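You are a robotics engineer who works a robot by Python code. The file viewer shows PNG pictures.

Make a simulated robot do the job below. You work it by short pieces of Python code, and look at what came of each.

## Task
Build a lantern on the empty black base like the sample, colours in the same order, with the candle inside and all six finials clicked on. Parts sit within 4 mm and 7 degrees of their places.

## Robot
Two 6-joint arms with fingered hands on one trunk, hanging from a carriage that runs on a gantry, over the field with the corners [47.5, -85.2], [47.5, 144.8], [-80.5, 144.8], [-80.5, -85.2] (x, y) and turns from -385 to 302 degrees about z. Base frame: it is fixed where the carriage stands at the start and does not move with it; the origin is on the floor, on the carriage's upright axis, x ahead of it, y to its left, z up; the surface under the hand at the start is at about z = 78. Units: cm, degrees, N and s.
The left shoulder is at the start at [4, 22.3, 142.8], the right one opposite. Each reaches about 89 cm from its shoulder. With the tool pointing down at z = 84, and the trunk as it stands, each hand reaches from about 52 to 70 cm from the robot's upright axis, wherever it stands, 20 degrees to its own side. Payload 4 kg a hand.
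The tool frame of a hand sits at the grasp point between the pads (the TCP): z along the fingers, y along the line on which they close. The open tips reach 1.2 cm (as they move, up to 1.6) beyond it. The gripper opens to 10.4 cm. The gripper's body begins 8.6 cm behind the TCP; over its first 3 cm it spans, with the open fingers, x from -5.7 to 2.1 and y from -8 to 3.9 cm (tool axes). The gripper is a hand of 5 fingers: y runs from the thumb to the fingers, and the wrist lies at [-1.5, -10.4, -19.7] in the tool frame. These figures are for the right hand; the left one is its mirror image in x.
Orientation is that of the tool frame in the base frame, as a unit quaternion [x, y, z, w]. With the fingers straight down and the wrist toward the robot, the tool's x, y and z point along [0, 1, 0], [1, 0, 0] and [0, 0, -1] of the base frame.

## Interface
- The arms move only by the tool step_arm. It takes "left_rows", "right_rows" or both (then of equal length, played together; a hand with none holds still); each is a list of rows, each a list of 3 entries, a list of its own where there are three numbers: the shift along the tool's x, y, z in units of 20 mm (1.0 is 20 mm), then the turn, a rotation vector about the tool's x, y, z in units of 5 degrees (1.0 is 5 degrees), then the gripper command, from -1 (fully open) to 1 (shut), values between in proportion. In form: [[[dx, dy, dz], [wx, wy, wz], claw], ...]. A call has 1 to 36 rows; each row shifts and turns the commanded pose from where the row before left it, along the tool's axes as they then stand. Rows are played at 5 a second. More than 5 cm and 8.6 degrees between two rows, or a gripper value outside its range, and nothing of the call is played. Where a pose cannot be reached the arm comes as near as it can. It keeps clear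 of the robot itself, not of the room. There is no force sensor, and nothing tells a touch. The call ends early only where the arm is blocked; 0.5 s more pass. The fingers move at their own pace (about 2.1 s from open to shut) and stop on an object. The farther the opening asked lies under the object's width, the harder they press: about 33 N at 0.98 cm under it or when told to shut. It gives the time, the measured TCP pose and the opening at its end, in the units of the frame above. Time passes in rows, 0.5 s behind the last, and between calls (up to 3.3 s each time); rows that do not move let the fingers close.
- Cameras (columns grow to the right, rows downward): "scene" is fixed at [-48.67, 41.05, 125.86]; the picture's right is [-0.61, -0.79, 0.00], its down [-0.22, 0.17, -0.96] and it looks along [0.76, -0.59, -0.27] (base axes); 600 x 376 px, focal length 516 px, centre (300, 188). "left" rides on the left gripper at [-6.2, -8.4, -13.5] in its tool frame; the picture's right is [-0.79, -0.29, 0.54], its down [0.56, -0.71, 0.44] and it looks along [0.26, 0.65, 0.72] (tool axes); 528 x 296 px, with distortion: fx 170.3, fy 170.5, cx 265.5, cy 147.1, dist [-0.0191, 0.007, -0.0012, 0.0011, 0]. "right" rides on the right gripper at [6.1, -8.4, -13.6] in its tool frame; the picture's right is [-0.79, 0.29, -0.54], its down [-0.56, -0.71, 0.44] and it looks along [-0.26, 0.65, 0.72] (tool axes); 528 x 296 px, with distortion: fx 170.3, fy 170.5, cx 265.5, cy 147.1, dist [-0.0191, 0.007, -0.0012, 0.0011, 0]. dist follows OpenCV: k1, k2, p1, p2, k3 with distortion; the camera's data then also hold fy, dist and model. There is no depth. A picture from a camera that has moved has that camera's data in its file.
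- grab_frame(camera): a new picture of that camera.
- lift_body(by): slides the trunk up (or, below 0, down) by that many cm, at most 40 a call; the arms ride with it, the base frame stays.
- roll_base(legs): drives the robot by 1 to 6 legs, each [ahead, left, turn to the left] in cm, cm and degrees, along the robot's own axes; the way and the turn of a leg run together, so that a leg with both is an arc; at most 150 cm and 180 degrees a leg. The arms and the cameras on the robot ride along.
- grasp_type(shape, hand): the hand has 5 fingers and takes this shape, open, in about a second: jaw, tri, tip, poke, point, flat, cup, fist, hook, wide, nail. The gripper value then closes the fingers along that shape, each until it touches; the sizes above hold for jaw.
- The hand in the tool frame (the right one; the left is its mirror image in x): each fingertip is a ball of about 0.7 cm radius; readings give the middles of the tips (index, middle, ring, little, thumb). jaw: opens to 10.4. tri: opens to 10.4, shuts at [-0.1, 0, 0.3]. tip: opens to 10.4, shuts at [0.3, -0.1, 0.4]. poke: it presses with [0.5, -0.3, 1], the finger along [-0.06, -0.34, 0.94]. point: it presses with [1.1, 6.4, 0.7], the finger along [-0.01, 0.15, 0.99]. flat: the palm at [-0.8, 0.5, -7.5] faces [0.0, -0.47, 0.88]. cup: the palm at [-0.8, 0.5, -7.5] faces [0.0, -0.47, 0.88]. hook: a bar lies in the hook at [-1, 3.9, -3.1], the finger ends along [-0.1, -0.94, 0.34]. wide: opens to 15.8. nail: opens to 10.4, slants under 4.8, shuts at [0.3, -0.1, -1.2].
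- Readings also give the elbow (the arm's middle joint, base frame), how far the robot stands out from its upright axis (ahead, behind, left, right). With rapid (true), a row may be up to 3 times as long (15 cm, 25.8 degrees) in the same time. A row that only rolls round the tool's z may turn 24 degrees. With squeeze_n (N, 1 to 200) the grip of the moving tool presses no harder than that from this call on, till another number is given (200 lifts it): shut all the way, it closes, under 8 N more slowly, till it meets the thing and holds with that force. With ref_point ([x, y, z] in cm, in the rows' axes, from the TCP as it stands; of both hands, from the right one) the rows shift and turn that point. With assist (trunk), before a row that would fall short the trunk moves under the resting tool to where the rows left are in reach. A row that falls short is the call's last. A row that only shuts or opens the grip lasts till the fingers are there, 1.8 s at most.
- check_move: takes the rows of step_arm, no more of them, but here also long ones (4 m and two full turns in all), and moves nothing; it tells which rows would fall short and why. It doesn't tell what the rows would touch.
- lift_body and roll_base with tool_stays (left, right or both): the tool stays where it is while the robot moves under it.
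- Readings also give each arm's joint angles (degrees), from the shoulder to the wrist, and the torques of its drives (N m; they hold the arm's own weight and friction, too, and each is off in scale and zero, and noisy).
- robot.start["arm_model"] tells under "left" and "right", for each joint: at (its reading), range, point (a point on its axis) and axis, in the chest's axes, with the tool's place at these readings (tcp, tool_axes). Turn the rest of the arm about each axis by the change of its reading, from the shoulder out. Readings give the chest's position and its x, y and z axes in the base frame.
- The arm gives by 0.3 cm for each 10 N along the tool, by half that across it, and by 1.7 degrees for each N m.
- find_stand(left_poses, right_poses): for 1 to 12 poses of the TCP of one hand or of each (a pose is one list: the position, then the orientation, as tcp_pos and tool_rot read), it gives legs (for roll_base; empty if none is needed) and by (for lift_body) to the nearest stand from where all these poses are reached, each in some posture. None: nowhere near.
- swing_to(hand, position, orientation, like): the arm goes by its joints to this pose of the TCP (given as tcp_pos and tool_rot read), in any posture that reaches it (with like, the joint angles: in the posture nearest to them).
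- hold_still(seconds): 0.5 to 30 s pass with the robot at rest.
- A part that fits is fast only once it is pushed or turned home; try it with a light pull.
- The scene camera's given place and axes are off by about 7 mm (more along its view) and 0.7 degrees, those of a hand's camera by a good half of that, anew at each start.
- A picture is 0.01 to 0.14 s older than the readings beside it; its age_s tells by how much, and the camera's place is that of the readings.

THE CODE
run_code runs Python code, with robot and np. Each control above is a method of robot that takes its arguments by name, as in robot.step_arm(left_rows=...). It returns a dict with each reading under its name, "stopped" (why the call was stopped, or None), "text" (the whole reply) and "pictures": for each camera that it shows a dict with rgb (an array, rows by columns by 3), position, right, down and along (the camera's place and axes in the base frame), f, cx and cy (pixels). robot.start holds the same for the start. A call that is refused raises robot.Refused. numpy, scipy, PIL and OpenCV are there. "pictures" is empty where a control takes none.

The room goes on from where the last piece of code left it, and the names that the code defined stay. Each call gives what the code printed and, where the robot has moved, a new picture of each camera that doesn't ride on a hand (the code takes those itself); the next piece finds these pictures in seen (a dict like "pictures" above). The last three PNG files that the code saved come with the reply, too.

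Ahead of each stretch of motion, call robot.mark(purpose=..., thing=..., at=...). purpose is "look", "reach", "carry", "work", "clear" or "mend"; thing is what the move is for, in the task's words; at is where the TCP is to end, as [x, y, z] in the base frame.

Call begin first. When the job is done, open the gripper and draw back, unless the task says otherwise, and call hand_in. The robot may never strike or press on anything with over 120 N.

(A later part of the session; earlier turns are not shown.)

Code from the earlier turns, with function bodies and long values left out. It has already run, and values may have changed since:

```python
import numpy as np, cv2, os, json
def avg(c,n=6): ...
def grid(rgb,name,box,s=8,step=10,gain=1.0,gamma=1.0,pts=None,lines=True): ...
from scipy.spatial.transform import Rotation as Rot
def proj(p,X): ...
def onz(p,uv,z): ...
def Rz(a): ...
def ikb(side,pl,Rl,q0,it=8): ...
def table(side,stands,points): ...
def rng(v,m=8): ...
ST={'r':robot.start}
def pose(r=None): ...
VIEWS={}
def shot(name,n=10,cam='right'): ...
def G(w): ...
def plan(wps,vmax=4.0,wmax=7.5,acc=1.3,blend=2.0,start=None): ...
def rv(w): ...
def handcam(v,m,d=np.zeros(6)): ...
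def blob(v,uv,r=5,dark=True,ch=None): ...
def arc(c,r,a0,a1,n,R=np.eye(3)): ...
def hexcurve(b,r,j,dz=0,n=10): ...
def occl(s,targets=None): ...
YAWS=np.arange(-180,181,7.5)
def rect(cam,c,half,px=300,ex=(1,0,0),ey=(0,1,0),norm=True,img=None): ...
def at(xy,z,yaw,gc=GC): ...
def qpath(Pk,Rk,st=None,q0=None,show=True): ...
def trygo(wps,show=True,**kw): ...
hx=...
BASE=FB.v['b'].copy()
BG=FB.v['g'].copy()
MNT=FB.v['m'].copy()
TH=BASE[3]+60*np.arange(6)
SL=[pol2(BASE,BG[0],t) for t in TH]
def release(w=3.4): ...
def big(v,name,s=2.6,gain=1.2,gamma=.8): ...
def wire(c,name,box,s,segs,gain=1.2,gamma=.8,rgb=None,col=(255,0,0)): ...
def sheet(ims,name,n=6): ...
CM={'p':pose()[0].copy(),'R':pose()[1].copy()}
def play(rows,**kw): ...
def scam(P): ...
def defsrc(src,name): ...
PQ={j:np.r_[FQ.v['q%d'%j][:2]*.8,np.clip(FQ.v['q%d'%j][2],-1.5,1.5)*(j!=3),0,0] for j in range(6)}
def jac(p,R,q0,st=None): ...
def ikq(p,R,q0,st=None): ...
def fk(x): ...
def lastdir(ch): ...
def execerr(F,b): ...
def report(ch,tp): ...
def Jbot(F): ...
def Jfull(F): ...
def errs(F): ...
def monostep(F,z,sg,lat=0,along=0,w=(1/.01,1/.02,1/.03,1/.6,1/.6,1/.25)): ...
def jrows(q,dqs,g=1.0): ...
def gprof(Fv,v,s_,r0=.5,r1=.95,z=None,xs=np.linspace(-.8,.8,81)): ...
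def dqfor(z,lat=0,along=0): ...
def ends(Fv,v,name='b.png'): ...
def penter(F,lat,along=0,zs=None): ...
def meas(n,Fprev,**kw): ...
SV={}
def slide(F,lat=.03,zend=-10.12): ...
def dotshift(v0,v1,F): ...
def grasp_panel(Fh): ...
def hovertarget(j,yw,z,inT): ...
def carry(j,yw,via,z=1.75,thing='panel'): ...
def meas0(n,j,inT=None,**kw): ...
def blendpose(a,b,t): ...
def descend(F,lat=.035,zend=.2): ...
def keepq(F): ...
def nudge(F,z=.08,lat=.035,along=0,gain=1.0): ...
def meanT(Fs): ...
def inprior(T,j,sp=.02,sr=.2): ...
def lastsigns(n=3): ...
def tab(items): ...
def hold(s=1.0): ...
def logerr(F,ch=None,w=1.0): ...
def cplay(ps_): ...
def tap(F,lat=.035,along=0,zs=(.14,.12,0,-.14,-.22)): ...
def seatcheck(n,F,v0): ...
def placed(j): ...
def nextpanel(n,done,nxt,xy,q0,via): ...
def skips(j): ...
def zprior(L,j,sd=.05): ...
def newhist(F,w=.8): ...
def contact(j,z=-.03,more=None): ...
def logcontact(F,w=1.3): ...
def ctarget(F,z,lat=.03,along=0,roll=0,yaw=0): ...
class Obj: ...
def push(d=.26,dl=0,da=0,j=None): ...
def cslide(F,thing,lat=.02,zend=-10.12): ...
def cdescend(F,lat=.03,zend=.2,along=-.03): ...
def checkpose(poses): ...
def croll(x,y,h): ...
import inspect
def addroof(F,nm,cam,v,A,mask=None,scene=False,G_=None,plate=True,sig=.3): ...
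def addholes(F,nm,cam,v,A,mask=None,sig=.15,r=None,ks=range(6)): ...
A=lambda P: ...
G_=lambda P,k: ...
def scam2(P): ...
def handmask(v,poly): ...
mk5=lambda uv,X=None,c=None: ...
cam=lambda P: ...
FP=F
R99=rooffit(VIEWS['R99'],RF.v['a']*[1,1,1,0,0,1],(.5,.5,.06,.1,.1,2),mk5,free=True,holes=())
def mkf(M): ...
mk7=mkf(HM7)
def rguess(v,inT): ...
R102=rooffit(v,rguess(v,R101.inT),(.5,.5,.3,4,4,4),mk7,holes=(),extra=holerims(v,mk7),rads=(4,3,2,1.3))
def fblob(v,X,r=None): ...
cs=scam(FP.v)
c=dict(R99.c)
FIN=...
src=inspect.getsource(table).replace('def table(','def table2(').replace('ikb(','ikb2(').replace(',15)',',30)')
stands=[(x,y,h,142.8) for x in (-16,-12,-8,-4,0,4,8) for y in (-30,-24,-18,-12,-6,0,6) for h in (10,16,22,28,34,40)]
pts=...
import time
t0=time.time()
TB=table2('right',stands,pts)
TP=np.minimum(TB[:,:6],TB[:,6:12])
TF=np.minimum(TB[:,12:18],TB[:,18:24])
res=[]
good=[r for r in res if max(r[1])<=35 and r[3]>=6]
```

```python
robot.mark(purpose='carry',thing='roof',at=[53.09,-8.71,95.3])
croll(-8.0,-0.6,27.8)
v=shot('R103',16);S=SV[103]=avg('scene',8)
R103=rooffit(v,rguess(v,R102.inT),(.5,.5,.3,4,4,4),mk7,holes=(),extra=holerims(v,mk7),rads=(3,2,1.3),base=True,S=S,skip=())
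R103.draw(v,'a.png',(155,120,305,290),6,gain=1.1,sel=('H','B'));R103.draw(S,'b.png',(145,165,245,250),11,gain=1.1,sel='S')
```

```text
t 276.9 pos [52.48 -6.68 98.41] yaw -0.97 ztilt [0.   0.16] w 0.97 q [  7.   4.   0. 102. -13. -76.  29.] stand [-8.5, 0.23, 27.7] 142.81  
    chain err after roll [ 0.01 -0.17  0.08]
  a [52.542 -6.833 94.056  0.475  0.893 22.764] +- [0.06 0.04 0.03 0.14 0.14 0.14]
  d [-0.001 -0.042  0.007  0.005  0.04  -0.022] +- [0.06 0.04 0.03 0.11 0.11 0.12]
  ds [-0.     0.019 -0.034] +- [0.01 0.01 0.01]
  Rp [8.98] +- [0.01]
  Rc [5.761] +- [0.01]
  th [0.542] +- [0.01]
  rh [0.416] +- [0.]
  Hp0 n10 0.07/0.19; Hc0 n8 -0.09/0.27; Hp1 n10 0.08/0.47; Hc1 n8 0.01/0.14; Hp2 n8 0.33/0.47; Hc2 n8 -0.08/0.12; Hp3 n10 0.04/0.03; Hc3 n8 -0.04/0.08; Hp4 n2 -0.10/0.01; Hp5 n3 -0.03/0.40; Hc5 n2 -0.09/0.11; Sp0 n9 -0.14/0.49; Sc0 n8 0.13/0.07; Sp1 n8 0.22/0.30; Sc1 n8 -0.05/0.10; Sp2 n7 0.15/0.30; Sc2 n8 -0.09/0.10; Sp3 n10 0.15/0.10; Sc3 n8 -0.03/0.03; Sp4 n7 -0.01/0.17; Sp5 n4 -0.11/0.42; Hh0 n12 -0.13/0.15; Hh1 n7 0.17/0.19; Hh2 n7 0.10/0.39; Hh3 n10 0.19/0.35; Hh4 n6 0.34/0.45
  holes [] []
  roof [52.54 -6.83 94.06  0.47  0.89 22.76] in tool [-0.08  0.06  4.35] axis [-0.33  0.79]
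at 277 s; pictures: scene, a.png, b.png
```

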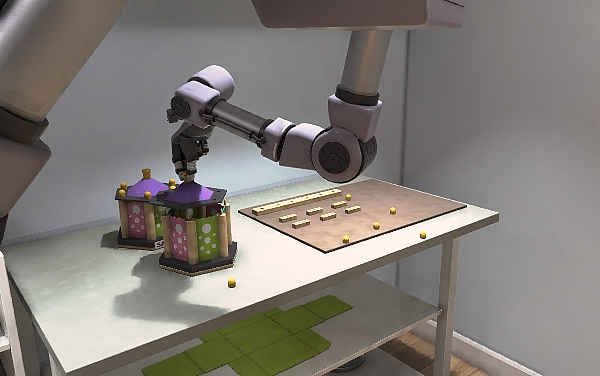

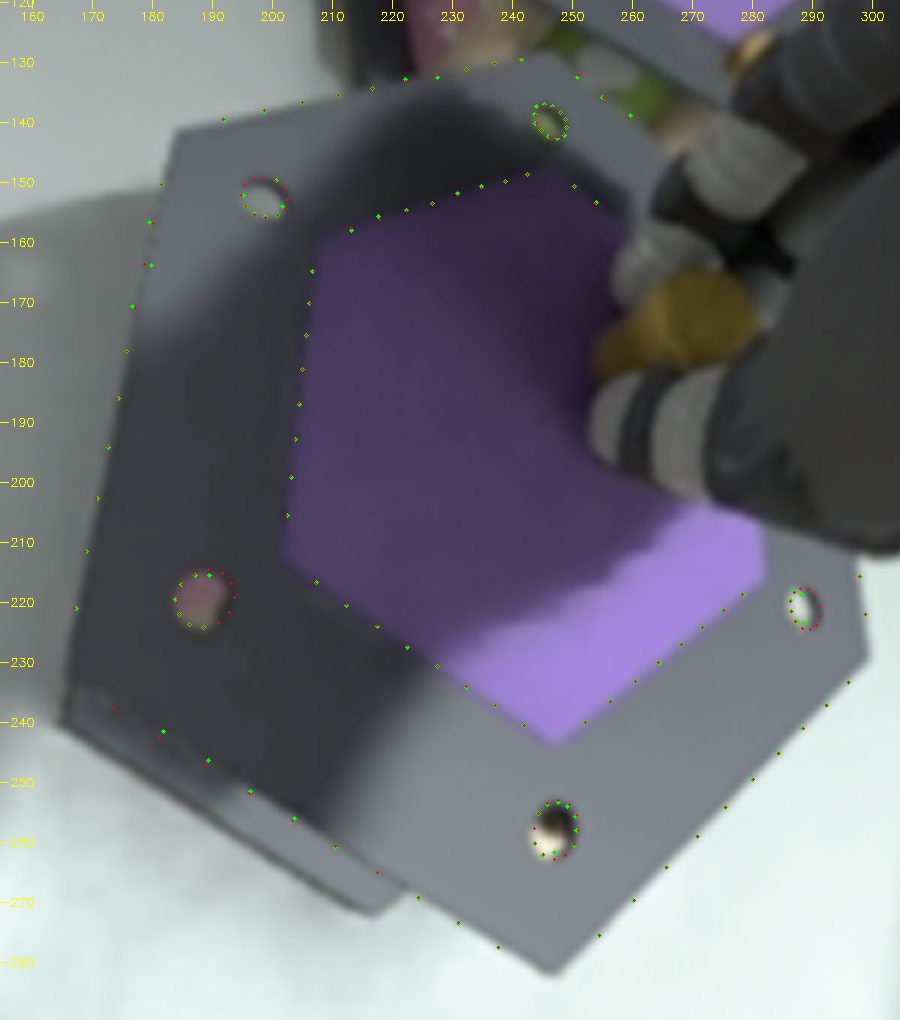

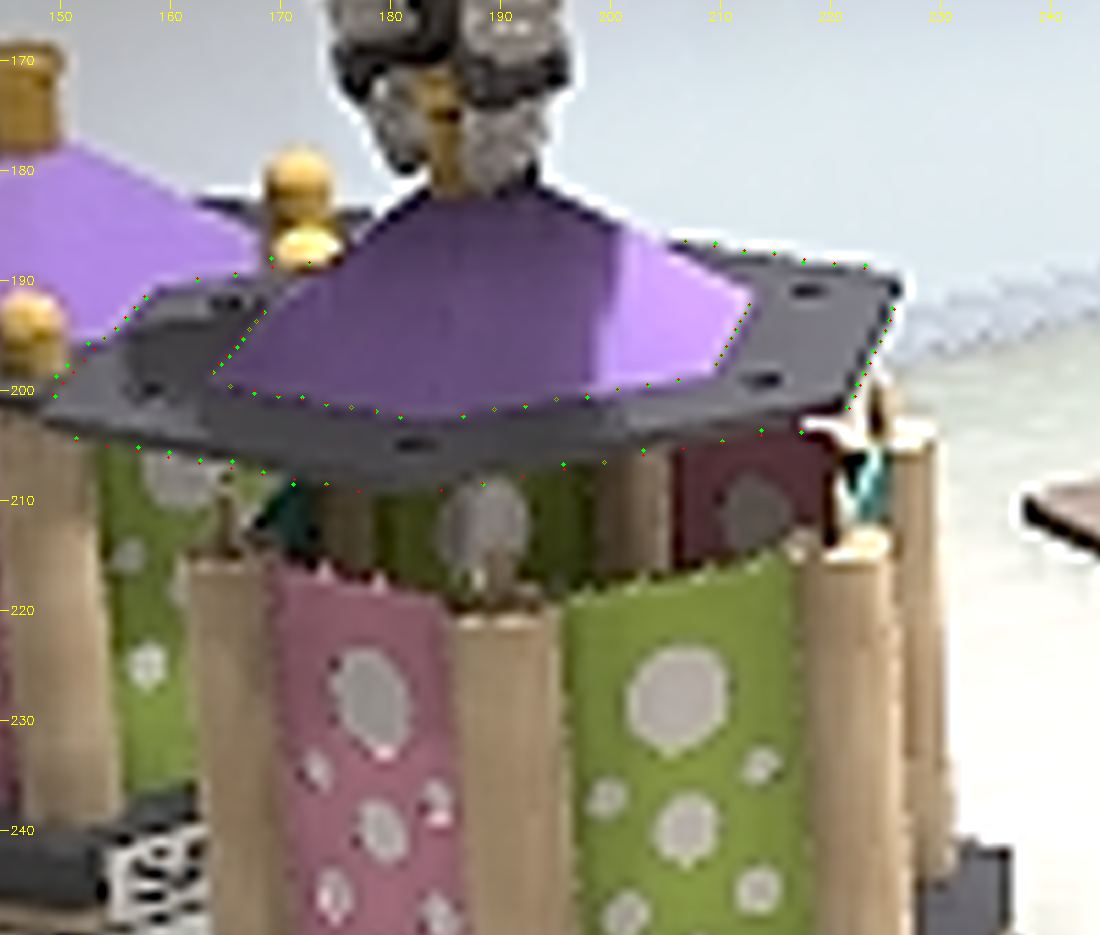

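```python
RH=[]
def rlog(F,ch=None,w=1):
    Cp,CR=(CM['p'],CM['R']) if ch is None else (ch['Cp'],ch['CR'])
    RH.append((rpose(F.v['a'])[0]-(Cp+CR@F.inT[0]),np.degrees(Rot.from_matrix(F.c['tR']@CR.T).as_rotvec()),w));print('  roof - chain',RH[-1][0].round(3),RH[-1][1].round(2))
RT=np.array([53.12,-8.705])
def rtarget(F,z,dxy=(0,0),dyaw=0):
    w=[h[2] for h in RH];eb=np.average([h[0] for h in RH],0,w);er=np.average([h[1] for h in RH],0,w)
    R=rv(er).T@Rz(22.28+dyaw)@F.inT[1].T
    return np.r_[RT+dxy,z]-eb-R@F.inT[0],R
rlog(R103,w=.5)
a=rtarget(R103,92.5);b=rtarget(R103,93.3);c0=(CM['p'].copy(),CM['R'].copy())
rows,Pk,Rk=plan([(*b,1.0,1.0),(*a,1.0,.5)],start=c0,acc=.5,blend=.8);print(len(rows),robot.check_move(right_rows=rows)['text'][:60])
play(rows)
v=shot('R104',16);S=SV[104]=avg('scene',8)
R104=rooffit(v,rguess(v,R103.inT),(.5,.5,.3,4,4,4),mk7,holes=(),extra=holerims(v,mk7),rads=(2,1.5,1.2),base=True,S=S,skip=());rlog(R104)
R104.draw(v,'a.png',(155,120,305,290),6,gain=1.3,sel=('H','B'));R104.draw(S,'b.png',(145,165,245,250),11,gain=1.1,sel='S')
```

```text
roof - chain [-0.   -0.24  0.08] [0.03 0.32 0.36]
6 every row is in reach
right fingertips at the last pose, as 
t 279.3 pos [52.97 -8.63 96.88] yaw -1.62 ztilt [ 0.48 -0.33] w 0.96 q [  5.   7.   0. 101. -12. -73.  31.] stand [-8.5, 0.27, 27.7] 142.81  
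    chain err [-0.01 -0.28  0.11] [0.05 0.62 0.23]  call err [-0.03 -0.12  0.03] [-0.01  0.41 -0.17]
  a [53.11  -8.712 92.587  0.684  0.274 22.074] +- [0.06 0.04 0.03 0.13 0.14 0.14]
  d [ 0.037 -0.02   0.062  0.013  0.051  0.023] +- [0.06 0.04 0.03 0.11 0.11 0.12]
  ds [-0.001  0.018 -0.035] +- [0.01 0.01 0.01]
  Rp [8.99] +- [0.01]
  Rc [5.754] +- [0.01]
  th [0.542] +- [0.01]
  rh [0.413] +- [0.]
  Hp0 n10 -0.16/0.37; Hc0 n8 0.10/0.20; Hp1 n6 0.35/0.46; Hc1 n8 -0.00/0.10; Hp2 n7 -0.04/0.48; Hc2 n8 -0.04/0.14; Hp3 n10 0.07/0.07; Hc3 n8 -0.08/0.06; Hp4 n2 -0.08/0.03; Hp5 n2 0.04/0.12; Hc5 n2 -0.16/0.10; Sp0 n9 0.10/0.36; Sc0 n8 0.05/0.04; Sp1 n10 0.14/0.13; Sc1 n8 -0.08/0.10; Sp2 n8 0.35/0.26; Sc2 n8 -0.09/0.07; Sp3 n9 0.00/0.43; Sc3 n8 0.05/0.01; Sp4 n8 0.11/0.12; Sp5 n4 -0.30/0.46; Hh0 n10 0.10/0.32; Hh1 n12 0.03/0.20; Hh2 n9 0.36/0.35; Hh3 n4 0.47/0.45; Hh4 n5 -0.06/0.05
  holes [] []
  roof [53.11 -8.71 92.59  0.68  0.27 22.07] in tool [-0.03  0.04  4.35] axis [-1.02  0.75]
  roof - chain [ 0.01 -0.31  0.17] [0.02 0.65 0.27]
at 279 s; pictures: scene, a.png, b.png
```

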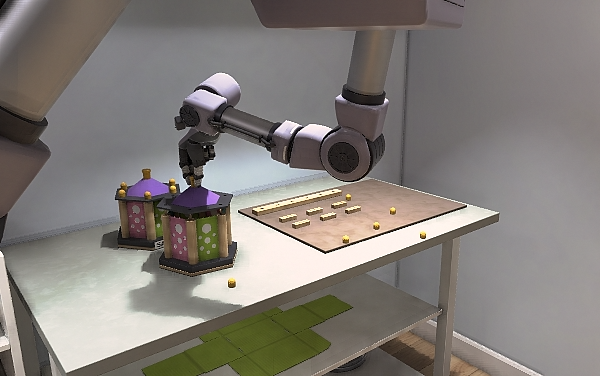

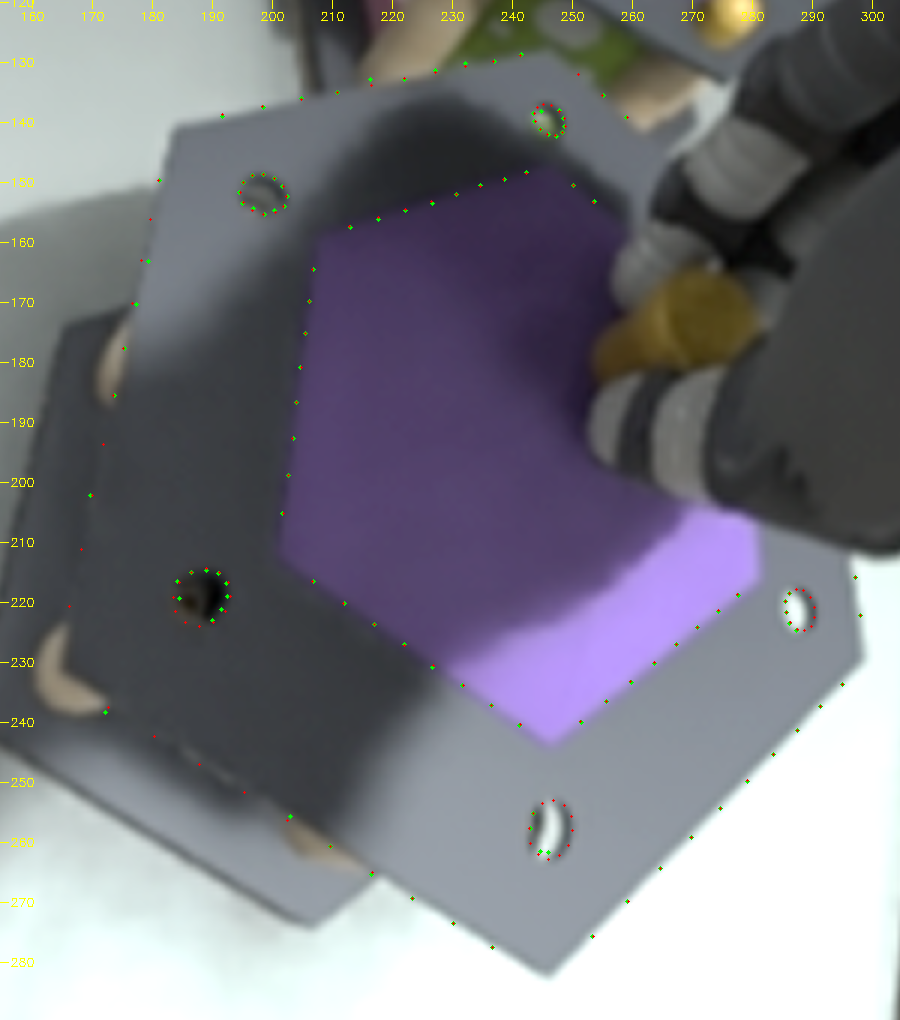

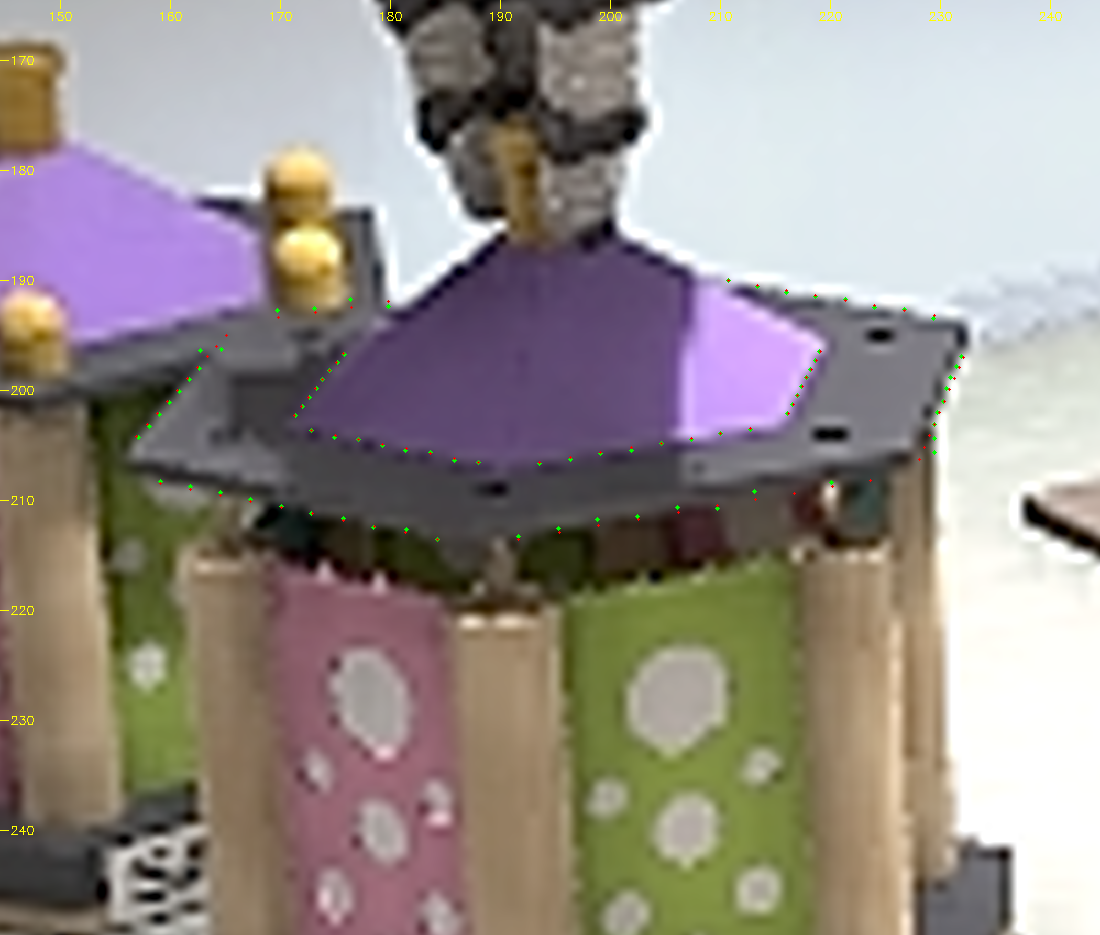

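```python
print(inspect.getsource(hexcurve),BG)
v=VIEWS['R104'];c=R104.c
segs=[]
for j in range(6):
    X=hexcurve(BASE,BG[3],j)[0];segs.append((X[0],X[-1]))
for j in (1,2,3):
    X=arc(SL[j]+[PQ[j][0],PQ[j][1],0],1.05,0,360,13)[0];segs+=[(X[i],X[i]) for i in range(12)]
c['rgb']=v['rgb'];wire(c,'a.png',(145,160,235,285),9,segs,gain=1.3,gamma=.7)
cs=scam(R104.v);print([ (proj(cs,rW(R104.v['a'],hx(6.984,k)[None])[0]).round(1),proj(cs,SL[k]+[PQ[k][0],PQ[k][1],11.3]).round(1)) for k in range(6)])
```

```text
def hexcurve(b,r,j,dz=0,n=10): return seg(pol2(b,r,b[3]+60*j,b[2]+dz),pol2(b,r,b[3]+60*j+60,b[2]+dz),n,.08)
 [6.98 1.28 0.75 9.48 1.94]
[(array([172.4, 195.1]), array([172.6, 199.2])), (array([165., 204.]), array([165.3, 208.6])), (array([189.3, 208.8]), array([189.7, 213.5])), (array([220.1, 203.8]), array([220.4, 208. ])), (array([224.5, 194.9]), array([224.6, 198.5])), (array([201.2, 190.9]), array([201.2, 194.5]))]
at 279 s; pictures: a.png
```

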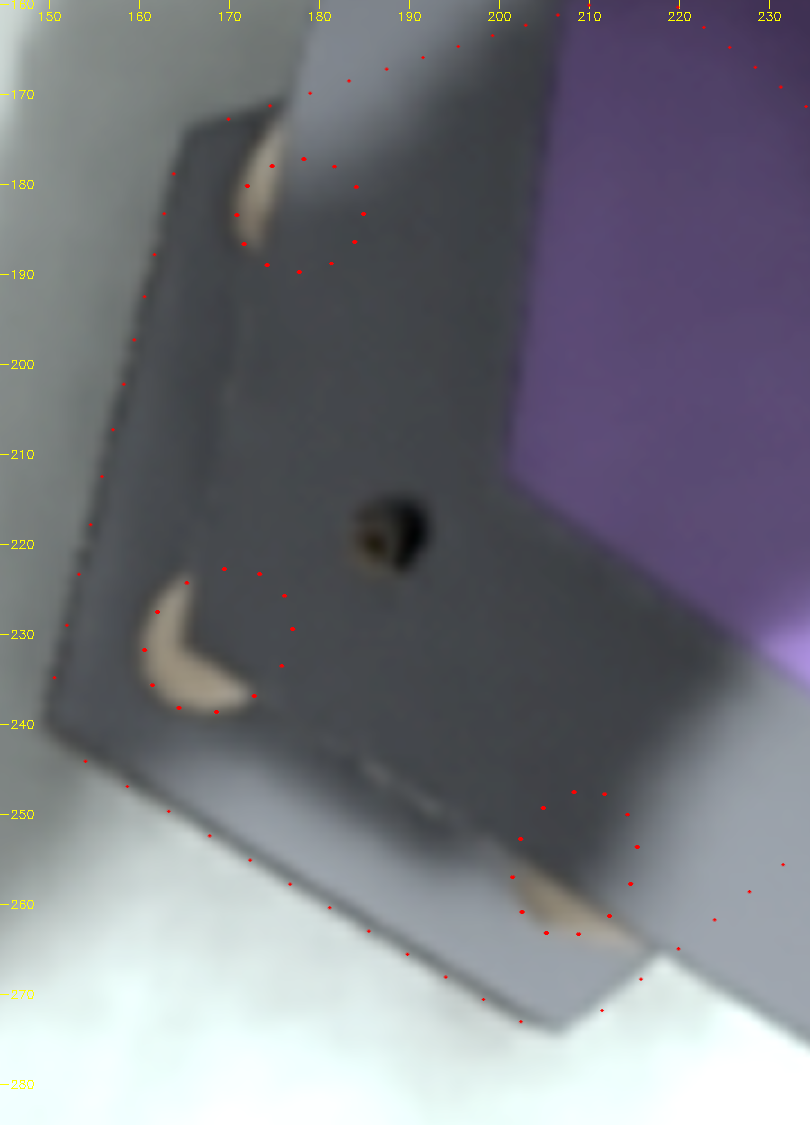

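```python
cplay([rtarget(R104,z,dyaw=.05) for z in (92.4,92.2,92.0,91.8,91.65,91.6)])
print(ST['r']['right_joint torques'])
v=shot('R105',16);S=SV[105]=avg('scene',8)
R105=rooffit(v,rguess(v,R104.inT),(.5,.5,.3,4,4,4),mk7,holes=(),extra=holerims(v,mk7,ks=()),rads=(2,1.5,1.2),base=True,S=S,skip=());rlog(R105)
grid(v['rgb'],'a.png',(150,120,305,290),6,gain=1.3,gamma=.75,lines=False);grid(S['rgb'],'b.png',(145,165,245,250),11,gain=1.1,gamma=.8,lines=False)
```

```text
t 280.6 pos [53.   -8.59 95.97] yaw -1.46 ztilt [ 1.12 -0.99] w 0.96 q [  5.   7.   0.  99. -13. -71.  31.] stand [-8.5, 0.27, 27.7] 142.73  
    chain err [ 0.02 -0.28  0.16] [0.07 0.14 0.17]  call err [0.04 0.   0.05] [ 0.03 -0.48 -0.06]
[8.98, 3.63, 0.63, 9.6, -1.08, 1.21, 0.07]
  a [53.081 -8.709 91.568  0.112 -0.631 22.315] +- [0.06 0.04 0.03 0.15 0.17 0.18]
  d [-0.003  0.005 -0.066  0.015  0.041  0.004] +- [0.06 0.04 0.03 0.11 0.11 0.12]
  ds [-0.     0.017 -0.031] +- [0.01 0.01 0.01]
  Rp [8.993] +- [0.01]
  Rc [5.758] +- [0.01]
  th [0.554] +- [0.01]
  rh [0.42] +- [0.01]
  Hp0 n9 -0.24/0.51; Hc0 n8 -0.05/0.29; Hp1 n7 0.22/0.45; Hc1 n8 -0.09/0.12; Hp2 n6 -0.02/0.12; Hc2 n8 0.00/0.07; Hp3 n10 0.03/0.06; Hc3 n8 -0.07/0.05; Hp4 n2 0.05/0.00; Hp5 n3 0.29/0.05; Hc5 n2 -0.37/0.00; Sp0 n7 -0.05/0.47; Sc0 n8 0.13/0.09; Sp1 n8 -0.01/0.61; Sc1 n8 0.06/0.07; Sp2 n9 -0.52/0.72; Sc2 n8 0.20/0.10; Sp3 n10 -0.02/0.45; Sc3 n8 0.09/0.08; Sp4 n8 0.16/0.15; Sp5 n3 -0.04/0.66
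  holes [] []
  roof [53.08 -8.71 91.57  0.11 -0.63 22.32] in tool [-0.03  0.04  4.35] axis [-1.    0.44]
  roof - chain [-0.04 -0.29  0.1 ] [0.16 0.22 0.24]
at 281 s; pictures: scene, a.png, b.png
```

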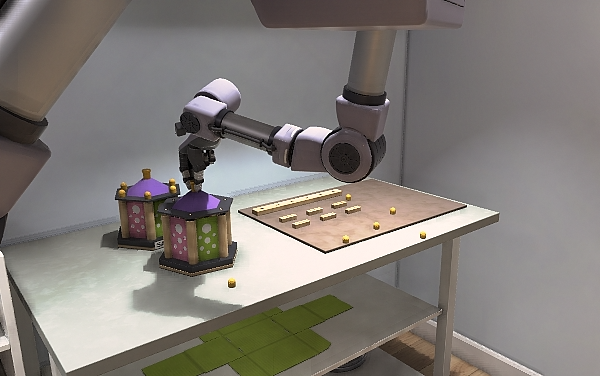

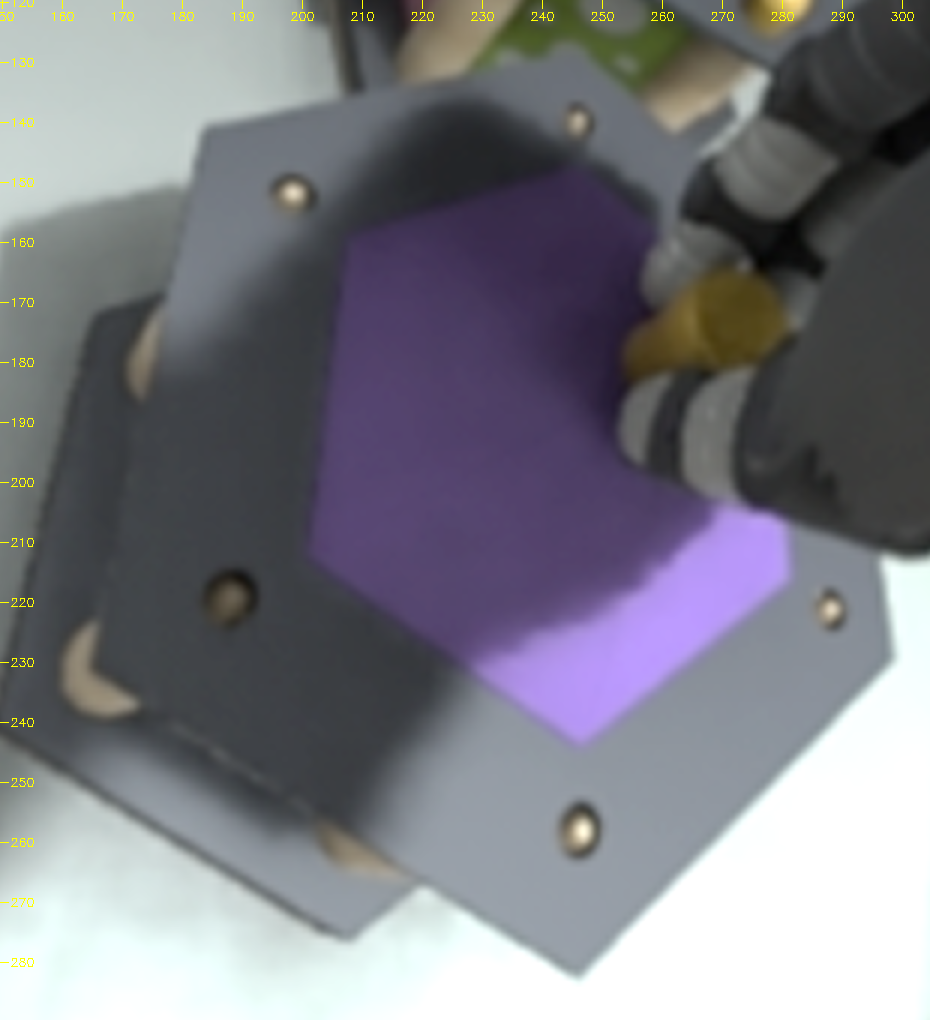

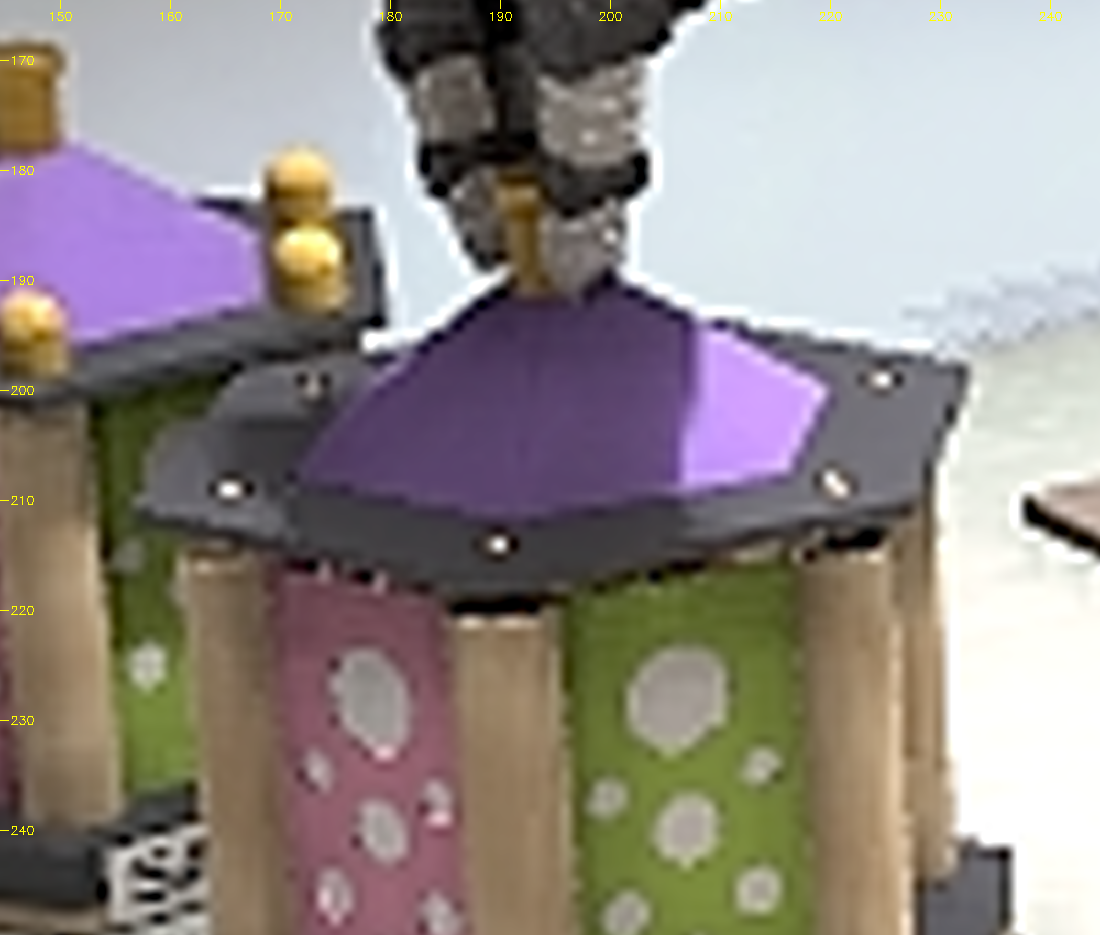

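```python
cplay([rtarget(R105,z,dyaw=0) for z in (91.4,91.15,90.95,90.82,90.78)])
print(ST['r']['right_joint torques'])
v=shot('R106',16);S=SV[106]=avg('scene',8)
R106=rooffit(v,rguess(v,R105.inT),(.5,.5,.3,4,4,4),mk7,holes=(),rads=(2,1.5,1.2),base=True,S=S,skip=('Sp1','Sp2','Hp1','Hp2'))
grid(v['rgb'],'a.png',(150,120,305,290),6,gain=1.3,gamma=.75,lines=False);grid(S['rgb'],'b.png',(145,165,245,250),11,gain=1.1,gamma=.8,lines=False)
```

```text
t 282.0 pos [53.08 -8.47 95.12] yaw -1.30 ztilt [ 0.64 -1.14] w 0.89 q [  5.   6.   0.  98. -13. -70.  31.] stand [-8.5, 0.27, 27.7] 142.73  
    chain err [ 0.05 -0.17  0.12] [-0.05  0.19  0.39]  call err [ 0.03  0.11 -0.04] [-0.13  0.05  0.23]
[8.85, 4.56, 0.74, 9.25, -0.87, 1.11, 0.1]
  a [53.128 -8.664 90.762  0.102 -0.025 21.584] +- [0.06 0.04 0.03 0.16 0.17 0.2 ]
  d [ 0.005 -0.003 -0.048 -0.027  0.053  0.008] +- [0.06 0.04 0.03 0.11 0.11 0.12]
  ds [-0.     0.018 -0.032] +- [0.01 0.01 0.01]
  Rp [8.993] +- [0.01]
  Rc [5.756] +- [0.01]
  th [0.549] +- [0.01]
  Hp0 n9 -0.06/0.27; Hc0 n8 -0.05/0.14; Hc1 n8 0.01/0.12; Hc2 n8 -0.02/0.10; Hp3 n10 0.10/0.03; Hc3 n8 -0.11/0.06; Hp4 n2 0.00/0.08; Hp5 n3 -0.04/0.03; Hc5 n2 -0.00/0.05; Sp0 n10 0.02/0.27; Sc0 n8 0.15/0.03; Sc1 n8 0.05/0.18; Sc2 n8 0.01/0.07; Sp3 n8 0.15/0.23; Sc3 n8 0.06/0.01; Sp4 n8 0.07/0.09; Sp5 n4 -0.16/0.50
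  holes [] []
  roof [53.13 -8.66 90.76  0.1  -0.03 21.58] in tool [0.   0.04 4.36] axis [-1.31  0.63]
at 282 s; pictures: scene, a.png, b.png
```

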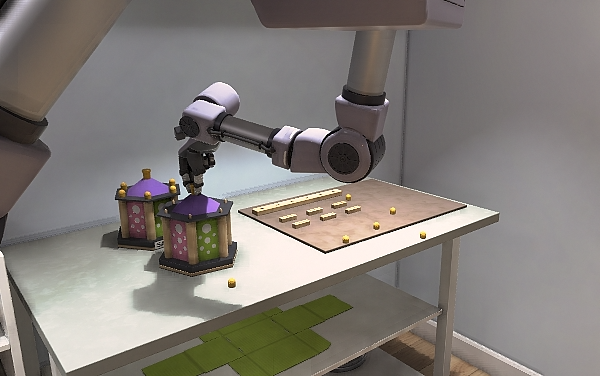

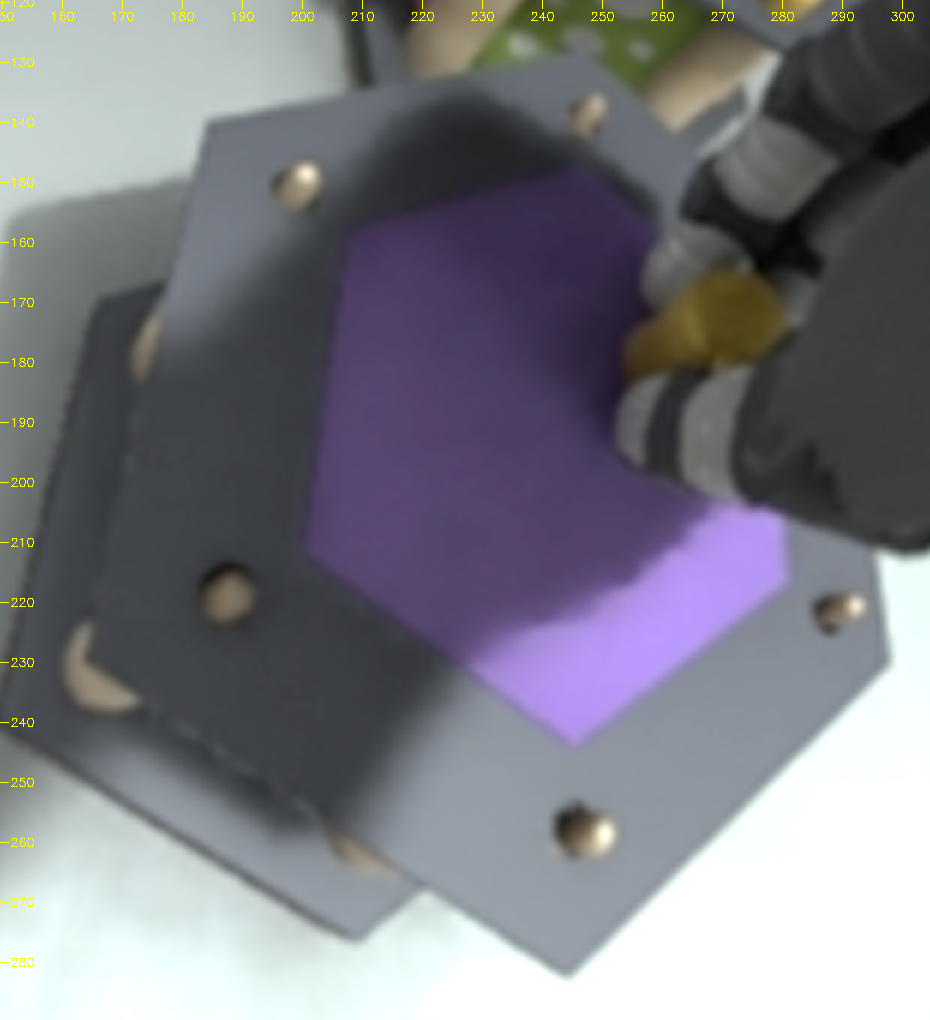

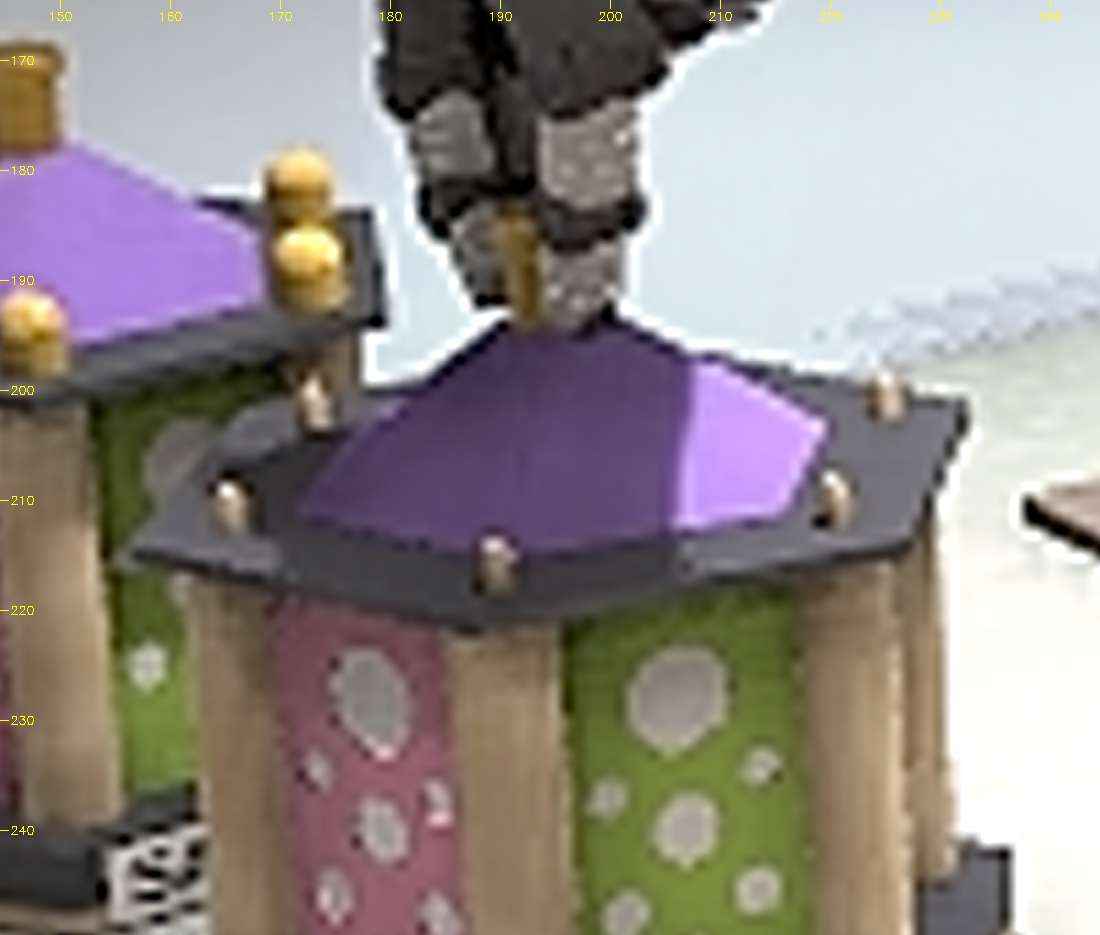

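```python
p,R=pose();A_=np.array(FIN['A'][:2])
w=[(p+[0,0,3.3],R,G(3.2),2.0),(*at((44,-7.6),98.3,18),G(3.2)),(*at((37,-6.9),94,38),G(3.2)),(*at(A_,87,45),G(3.2)),(*at(A_,83,45),G(3.2),2.5)]
rows,Pk,Rk=plan(w);print(len(rows));qpath(Pk,Rk,show='all');print(robot.check_move(right_rows=rows)['text'][:200]);print(checkpose([at(A_,79.5,45)]))
```

```text
14
[[ 53  -8  95  -1   5   7  97 -13 -70  31  30]
 [ 53  -8  96  -1   5   7  98 -13 -71  31  30]
 [ 53  -8  97  -1   6   7 101 -12 -74  30  30]
 [ 52  -8  98   1   5   7 104 -11 -76  28  30]
 [ 50  -8  98   6   1   7 109  -8 -76  23  30]
 [ 46  -8  98  13  -4   7 116  -4 -76  17  28]
 [ 43  -7  98  20  -9   6 120   0 -75  11  24]
 [ 41  -7  96  27 -13   6 122   4 -72   4  22]
 [ 38  -7  95  34 -17   6 123   8 -69  -3  21]
 [ 37  -7  93  39 -20   6 121  12 -65  -9  23]
 [ 36  -7  89  43 -20   6 117  14 -60 -14  27]
 [ 35  -7  87  45 -20   6 112  16 -56 -18  29]
 [ 35  -7  85  45 -20   6 108  17 -53 -20  29]
 [ 35  -7  83  45 -20   5 106  17 -51 -20  28]
 [ 35  -7  83  45 -19   5 105  17 -50 -21  28]] min margin 21 at row 8, max joint step 7
every row is in reach
right fingertips at the last pose, as now bent (base frame): [[35.8, -5.3, 82.6], [36.8, -6.7, 82.6], [37.0, -8.9, 89.6], [37.9, -10.3, 90.1], [34.4, -7.7, 82.7]]
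every row is in reach
at 282 s; pictures: scene
```

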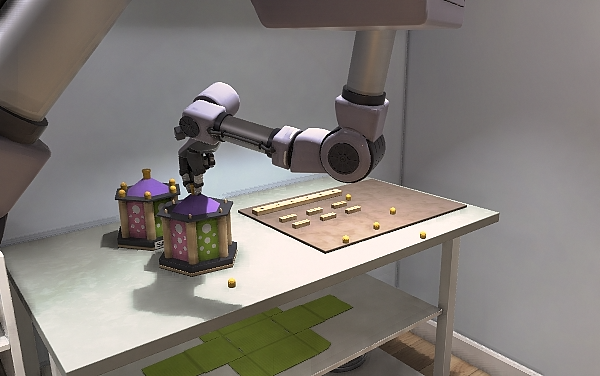

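```python
robot.mark(purpose='clear',thing='roof',at=list(map(float,p+[0,0,3.5])))
release(3.2)
v=shot('R107',12);S=SV[107]=avg('scene',6)
p,R=pose();w[0]=(p+[0,0,3.6],R,G(3.2),2.0)
robot.mark(purpose='reach',thing='finial',at=[35.5,-6.8,79.6])
trygo(w)
v=shot('R108',16);S=SV[108]=avg('scene',10);big(v,'a.png');grid(S['rgb'],'b.png',(145,165,265,300),8,gain=1.1,gamma=.8,lines=False)
```

```text
t 283.6 pos [53.08 -8.46 95.11] yaw -1.46 ztilt [ 0.71 -1.22] w 3.36 q [  5.   6.   0.  98. -13. -70.  31.] stand [-8.5, 0.27, 27.7] 142.73  
    chain err [ 0.05 -0.16  0.11] [-0.14  0.11  0.23]  call err [ 0.    0.01 -0.01] [-0.08 -0.08 -0.16]
 min margin 21 at row 8, max joint step 7
t 286.8 pos [35.4  -6.75 83.17] yaw 45.23 ztilt [-0.32  0.13] w 3.33 q [-20.   5.   0. 106.  18. -51. -21.] stand [-8.5, 0.27, 27.7] 142.73  
    chain err [ 0.04 -0.29  0.31] [-0.    0.43  0.46]  call err [ 0.03 -0.03  0.17] [0.13 0.32 0.23]
   rows 14 err [ 0.03 -0.03  0.17] [0.13 0.32 0.23]
at 287 s; pictures: scene, a.png, b.png
```

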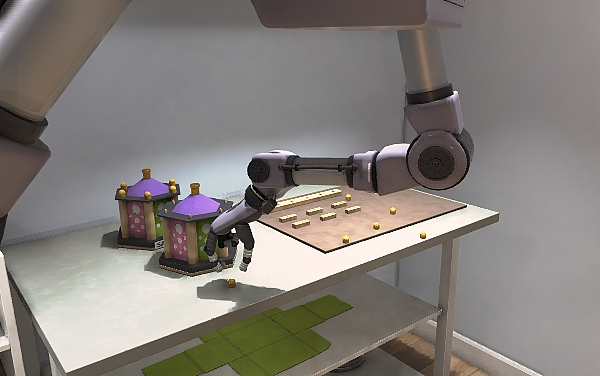

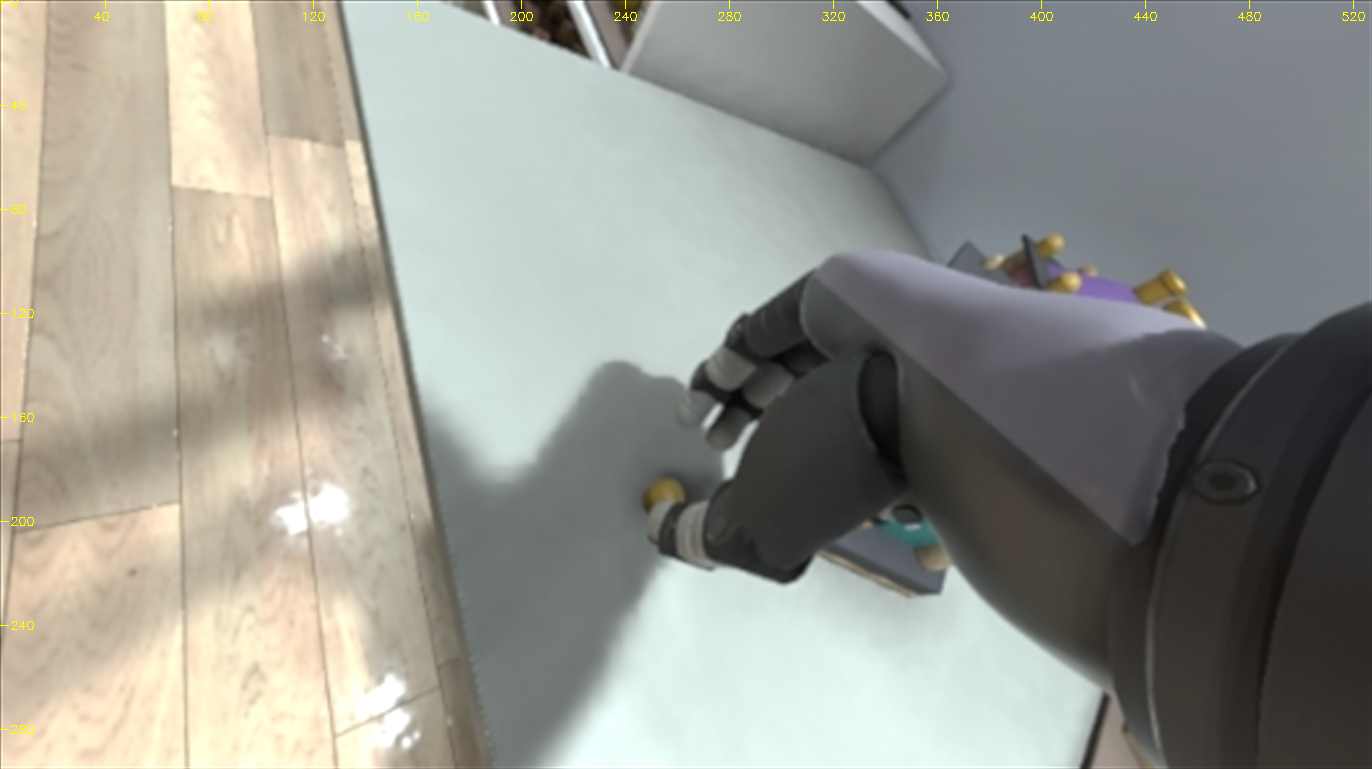

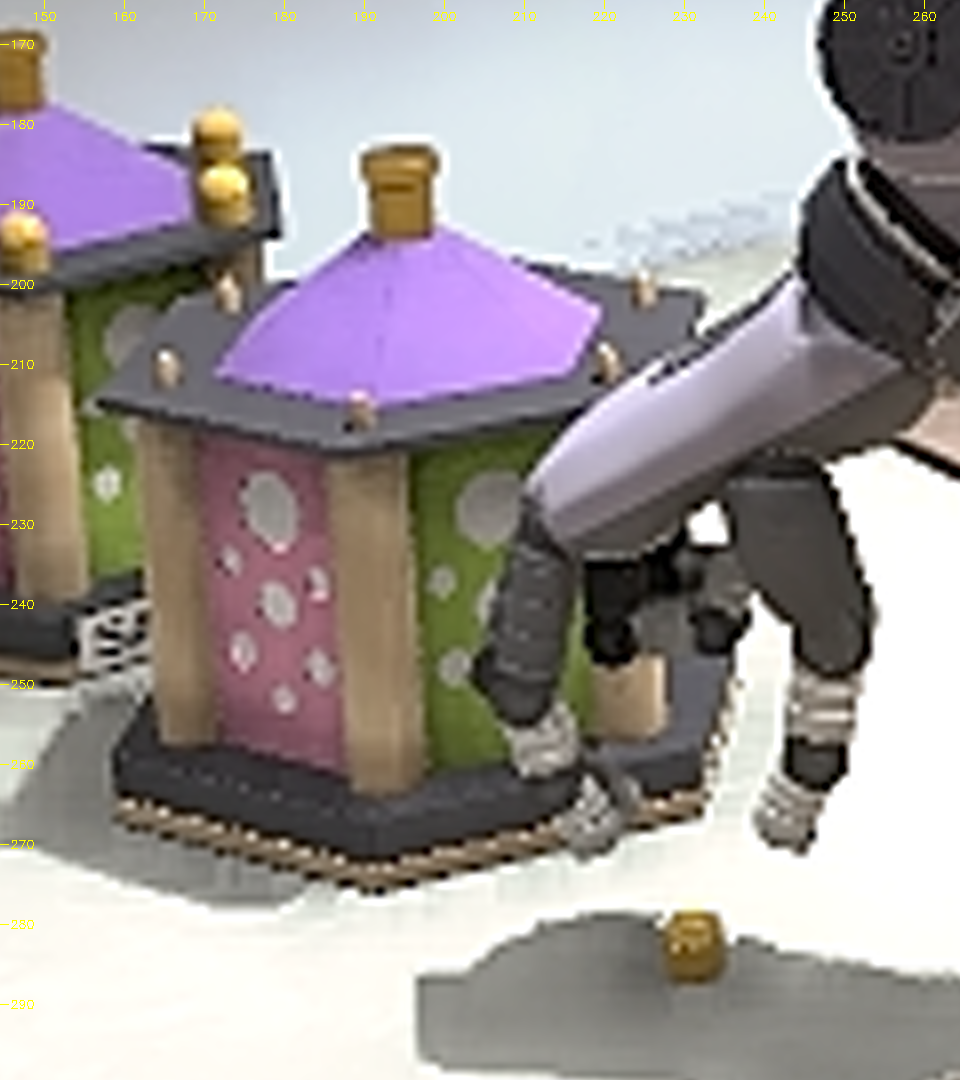

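```python
obs={k:[] for k in FIN}
for n,v in VIEWS.items():
    c=handcam(v,MNT)
    for k,X in FIN.items():
        X=np.array(X);d=X-c['position']
        if d@c['along']<5: continue
        uv=proj(c,X)
        if 10<uv[0]<518 and 10<uv[1]<286 and np.linalg.norm(d)<42:
            g=gold(v)[int(uv[1])-2:int(uv[1])+3,int(uv[0])-2:int(uv[0])+3].max()
            if g>25: obs[k].append((n,round(float(np.linalg.norm(d)))))
print(obs)
def tile(c,img,X,half=2,px=240):
    d=X-c['position'];dn=d/np.linalg.norm(d);d[2]=0;d/=np.linalg.norm(d);ex=np.cross(d,[0,0,1]);ey=np.cross(ex,dn)
    return rect(c,X,half,px,ex=ex,ey=ey,img=img.astype(float)**.8)
ims=[]
for k in FIN:
    for n,_ in sorted(obs[k],key=lambda o:o[1])[:3]:
        im=tile(handcam(VIEWS[n],MNT),VIEWS[n]['rgb'],np.array(FIN[k]));cv2.putText(im,k+' '+n,(4,14),0,.5,(0,255,255),1);ims.append(im)
ims.append(tile(scam(FP.v),SV[108]['rgb'],np.array(FIN['A'])));ims.append(tile(scam(FP.v),SV[98]['rgb'],np.array(FIN['A'])))
sheet(ims,'a.png',6)
```

```text
{'A': [('R5', 36), ('R6', 23), ('R7', 21), ('R34', 29), ('R35', 29), ('R36', 28), ('R40', 28), ('R41', 28), ('R42', 27), ('R43', 26), ('R44', 32), ('R49', 38), ('R50', 37), ('R51', 36), ('R52', 36), ('R53', 37), ('R54', 36), ('R55', 36), ('R57', 36), ('R58', 28), ('R83', 36), ('R84', 36), ('R85', 36), ('R86', 35), ('R87', 34), ('R88', 34), ('R89', 25), ('R108', 21)], 'B': [('R0', 34)], 'C': [('R0', 37)], 'D': [('R4', 37), ('R33', 40), ('R99', 33), ('R102', 34)], 'E': [], 'F': [('R2', 27), ('R3', 24), ('R4', 41), ('R21', 36), ('R26', 30), ('R27', 27), ('R38', 35), ('R39', 33), ('R90', 34), ('R99', 39), ('R100', 29), ('R101', 29), ('R102', 40)]}
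at 287 s; pictures: a.png
```

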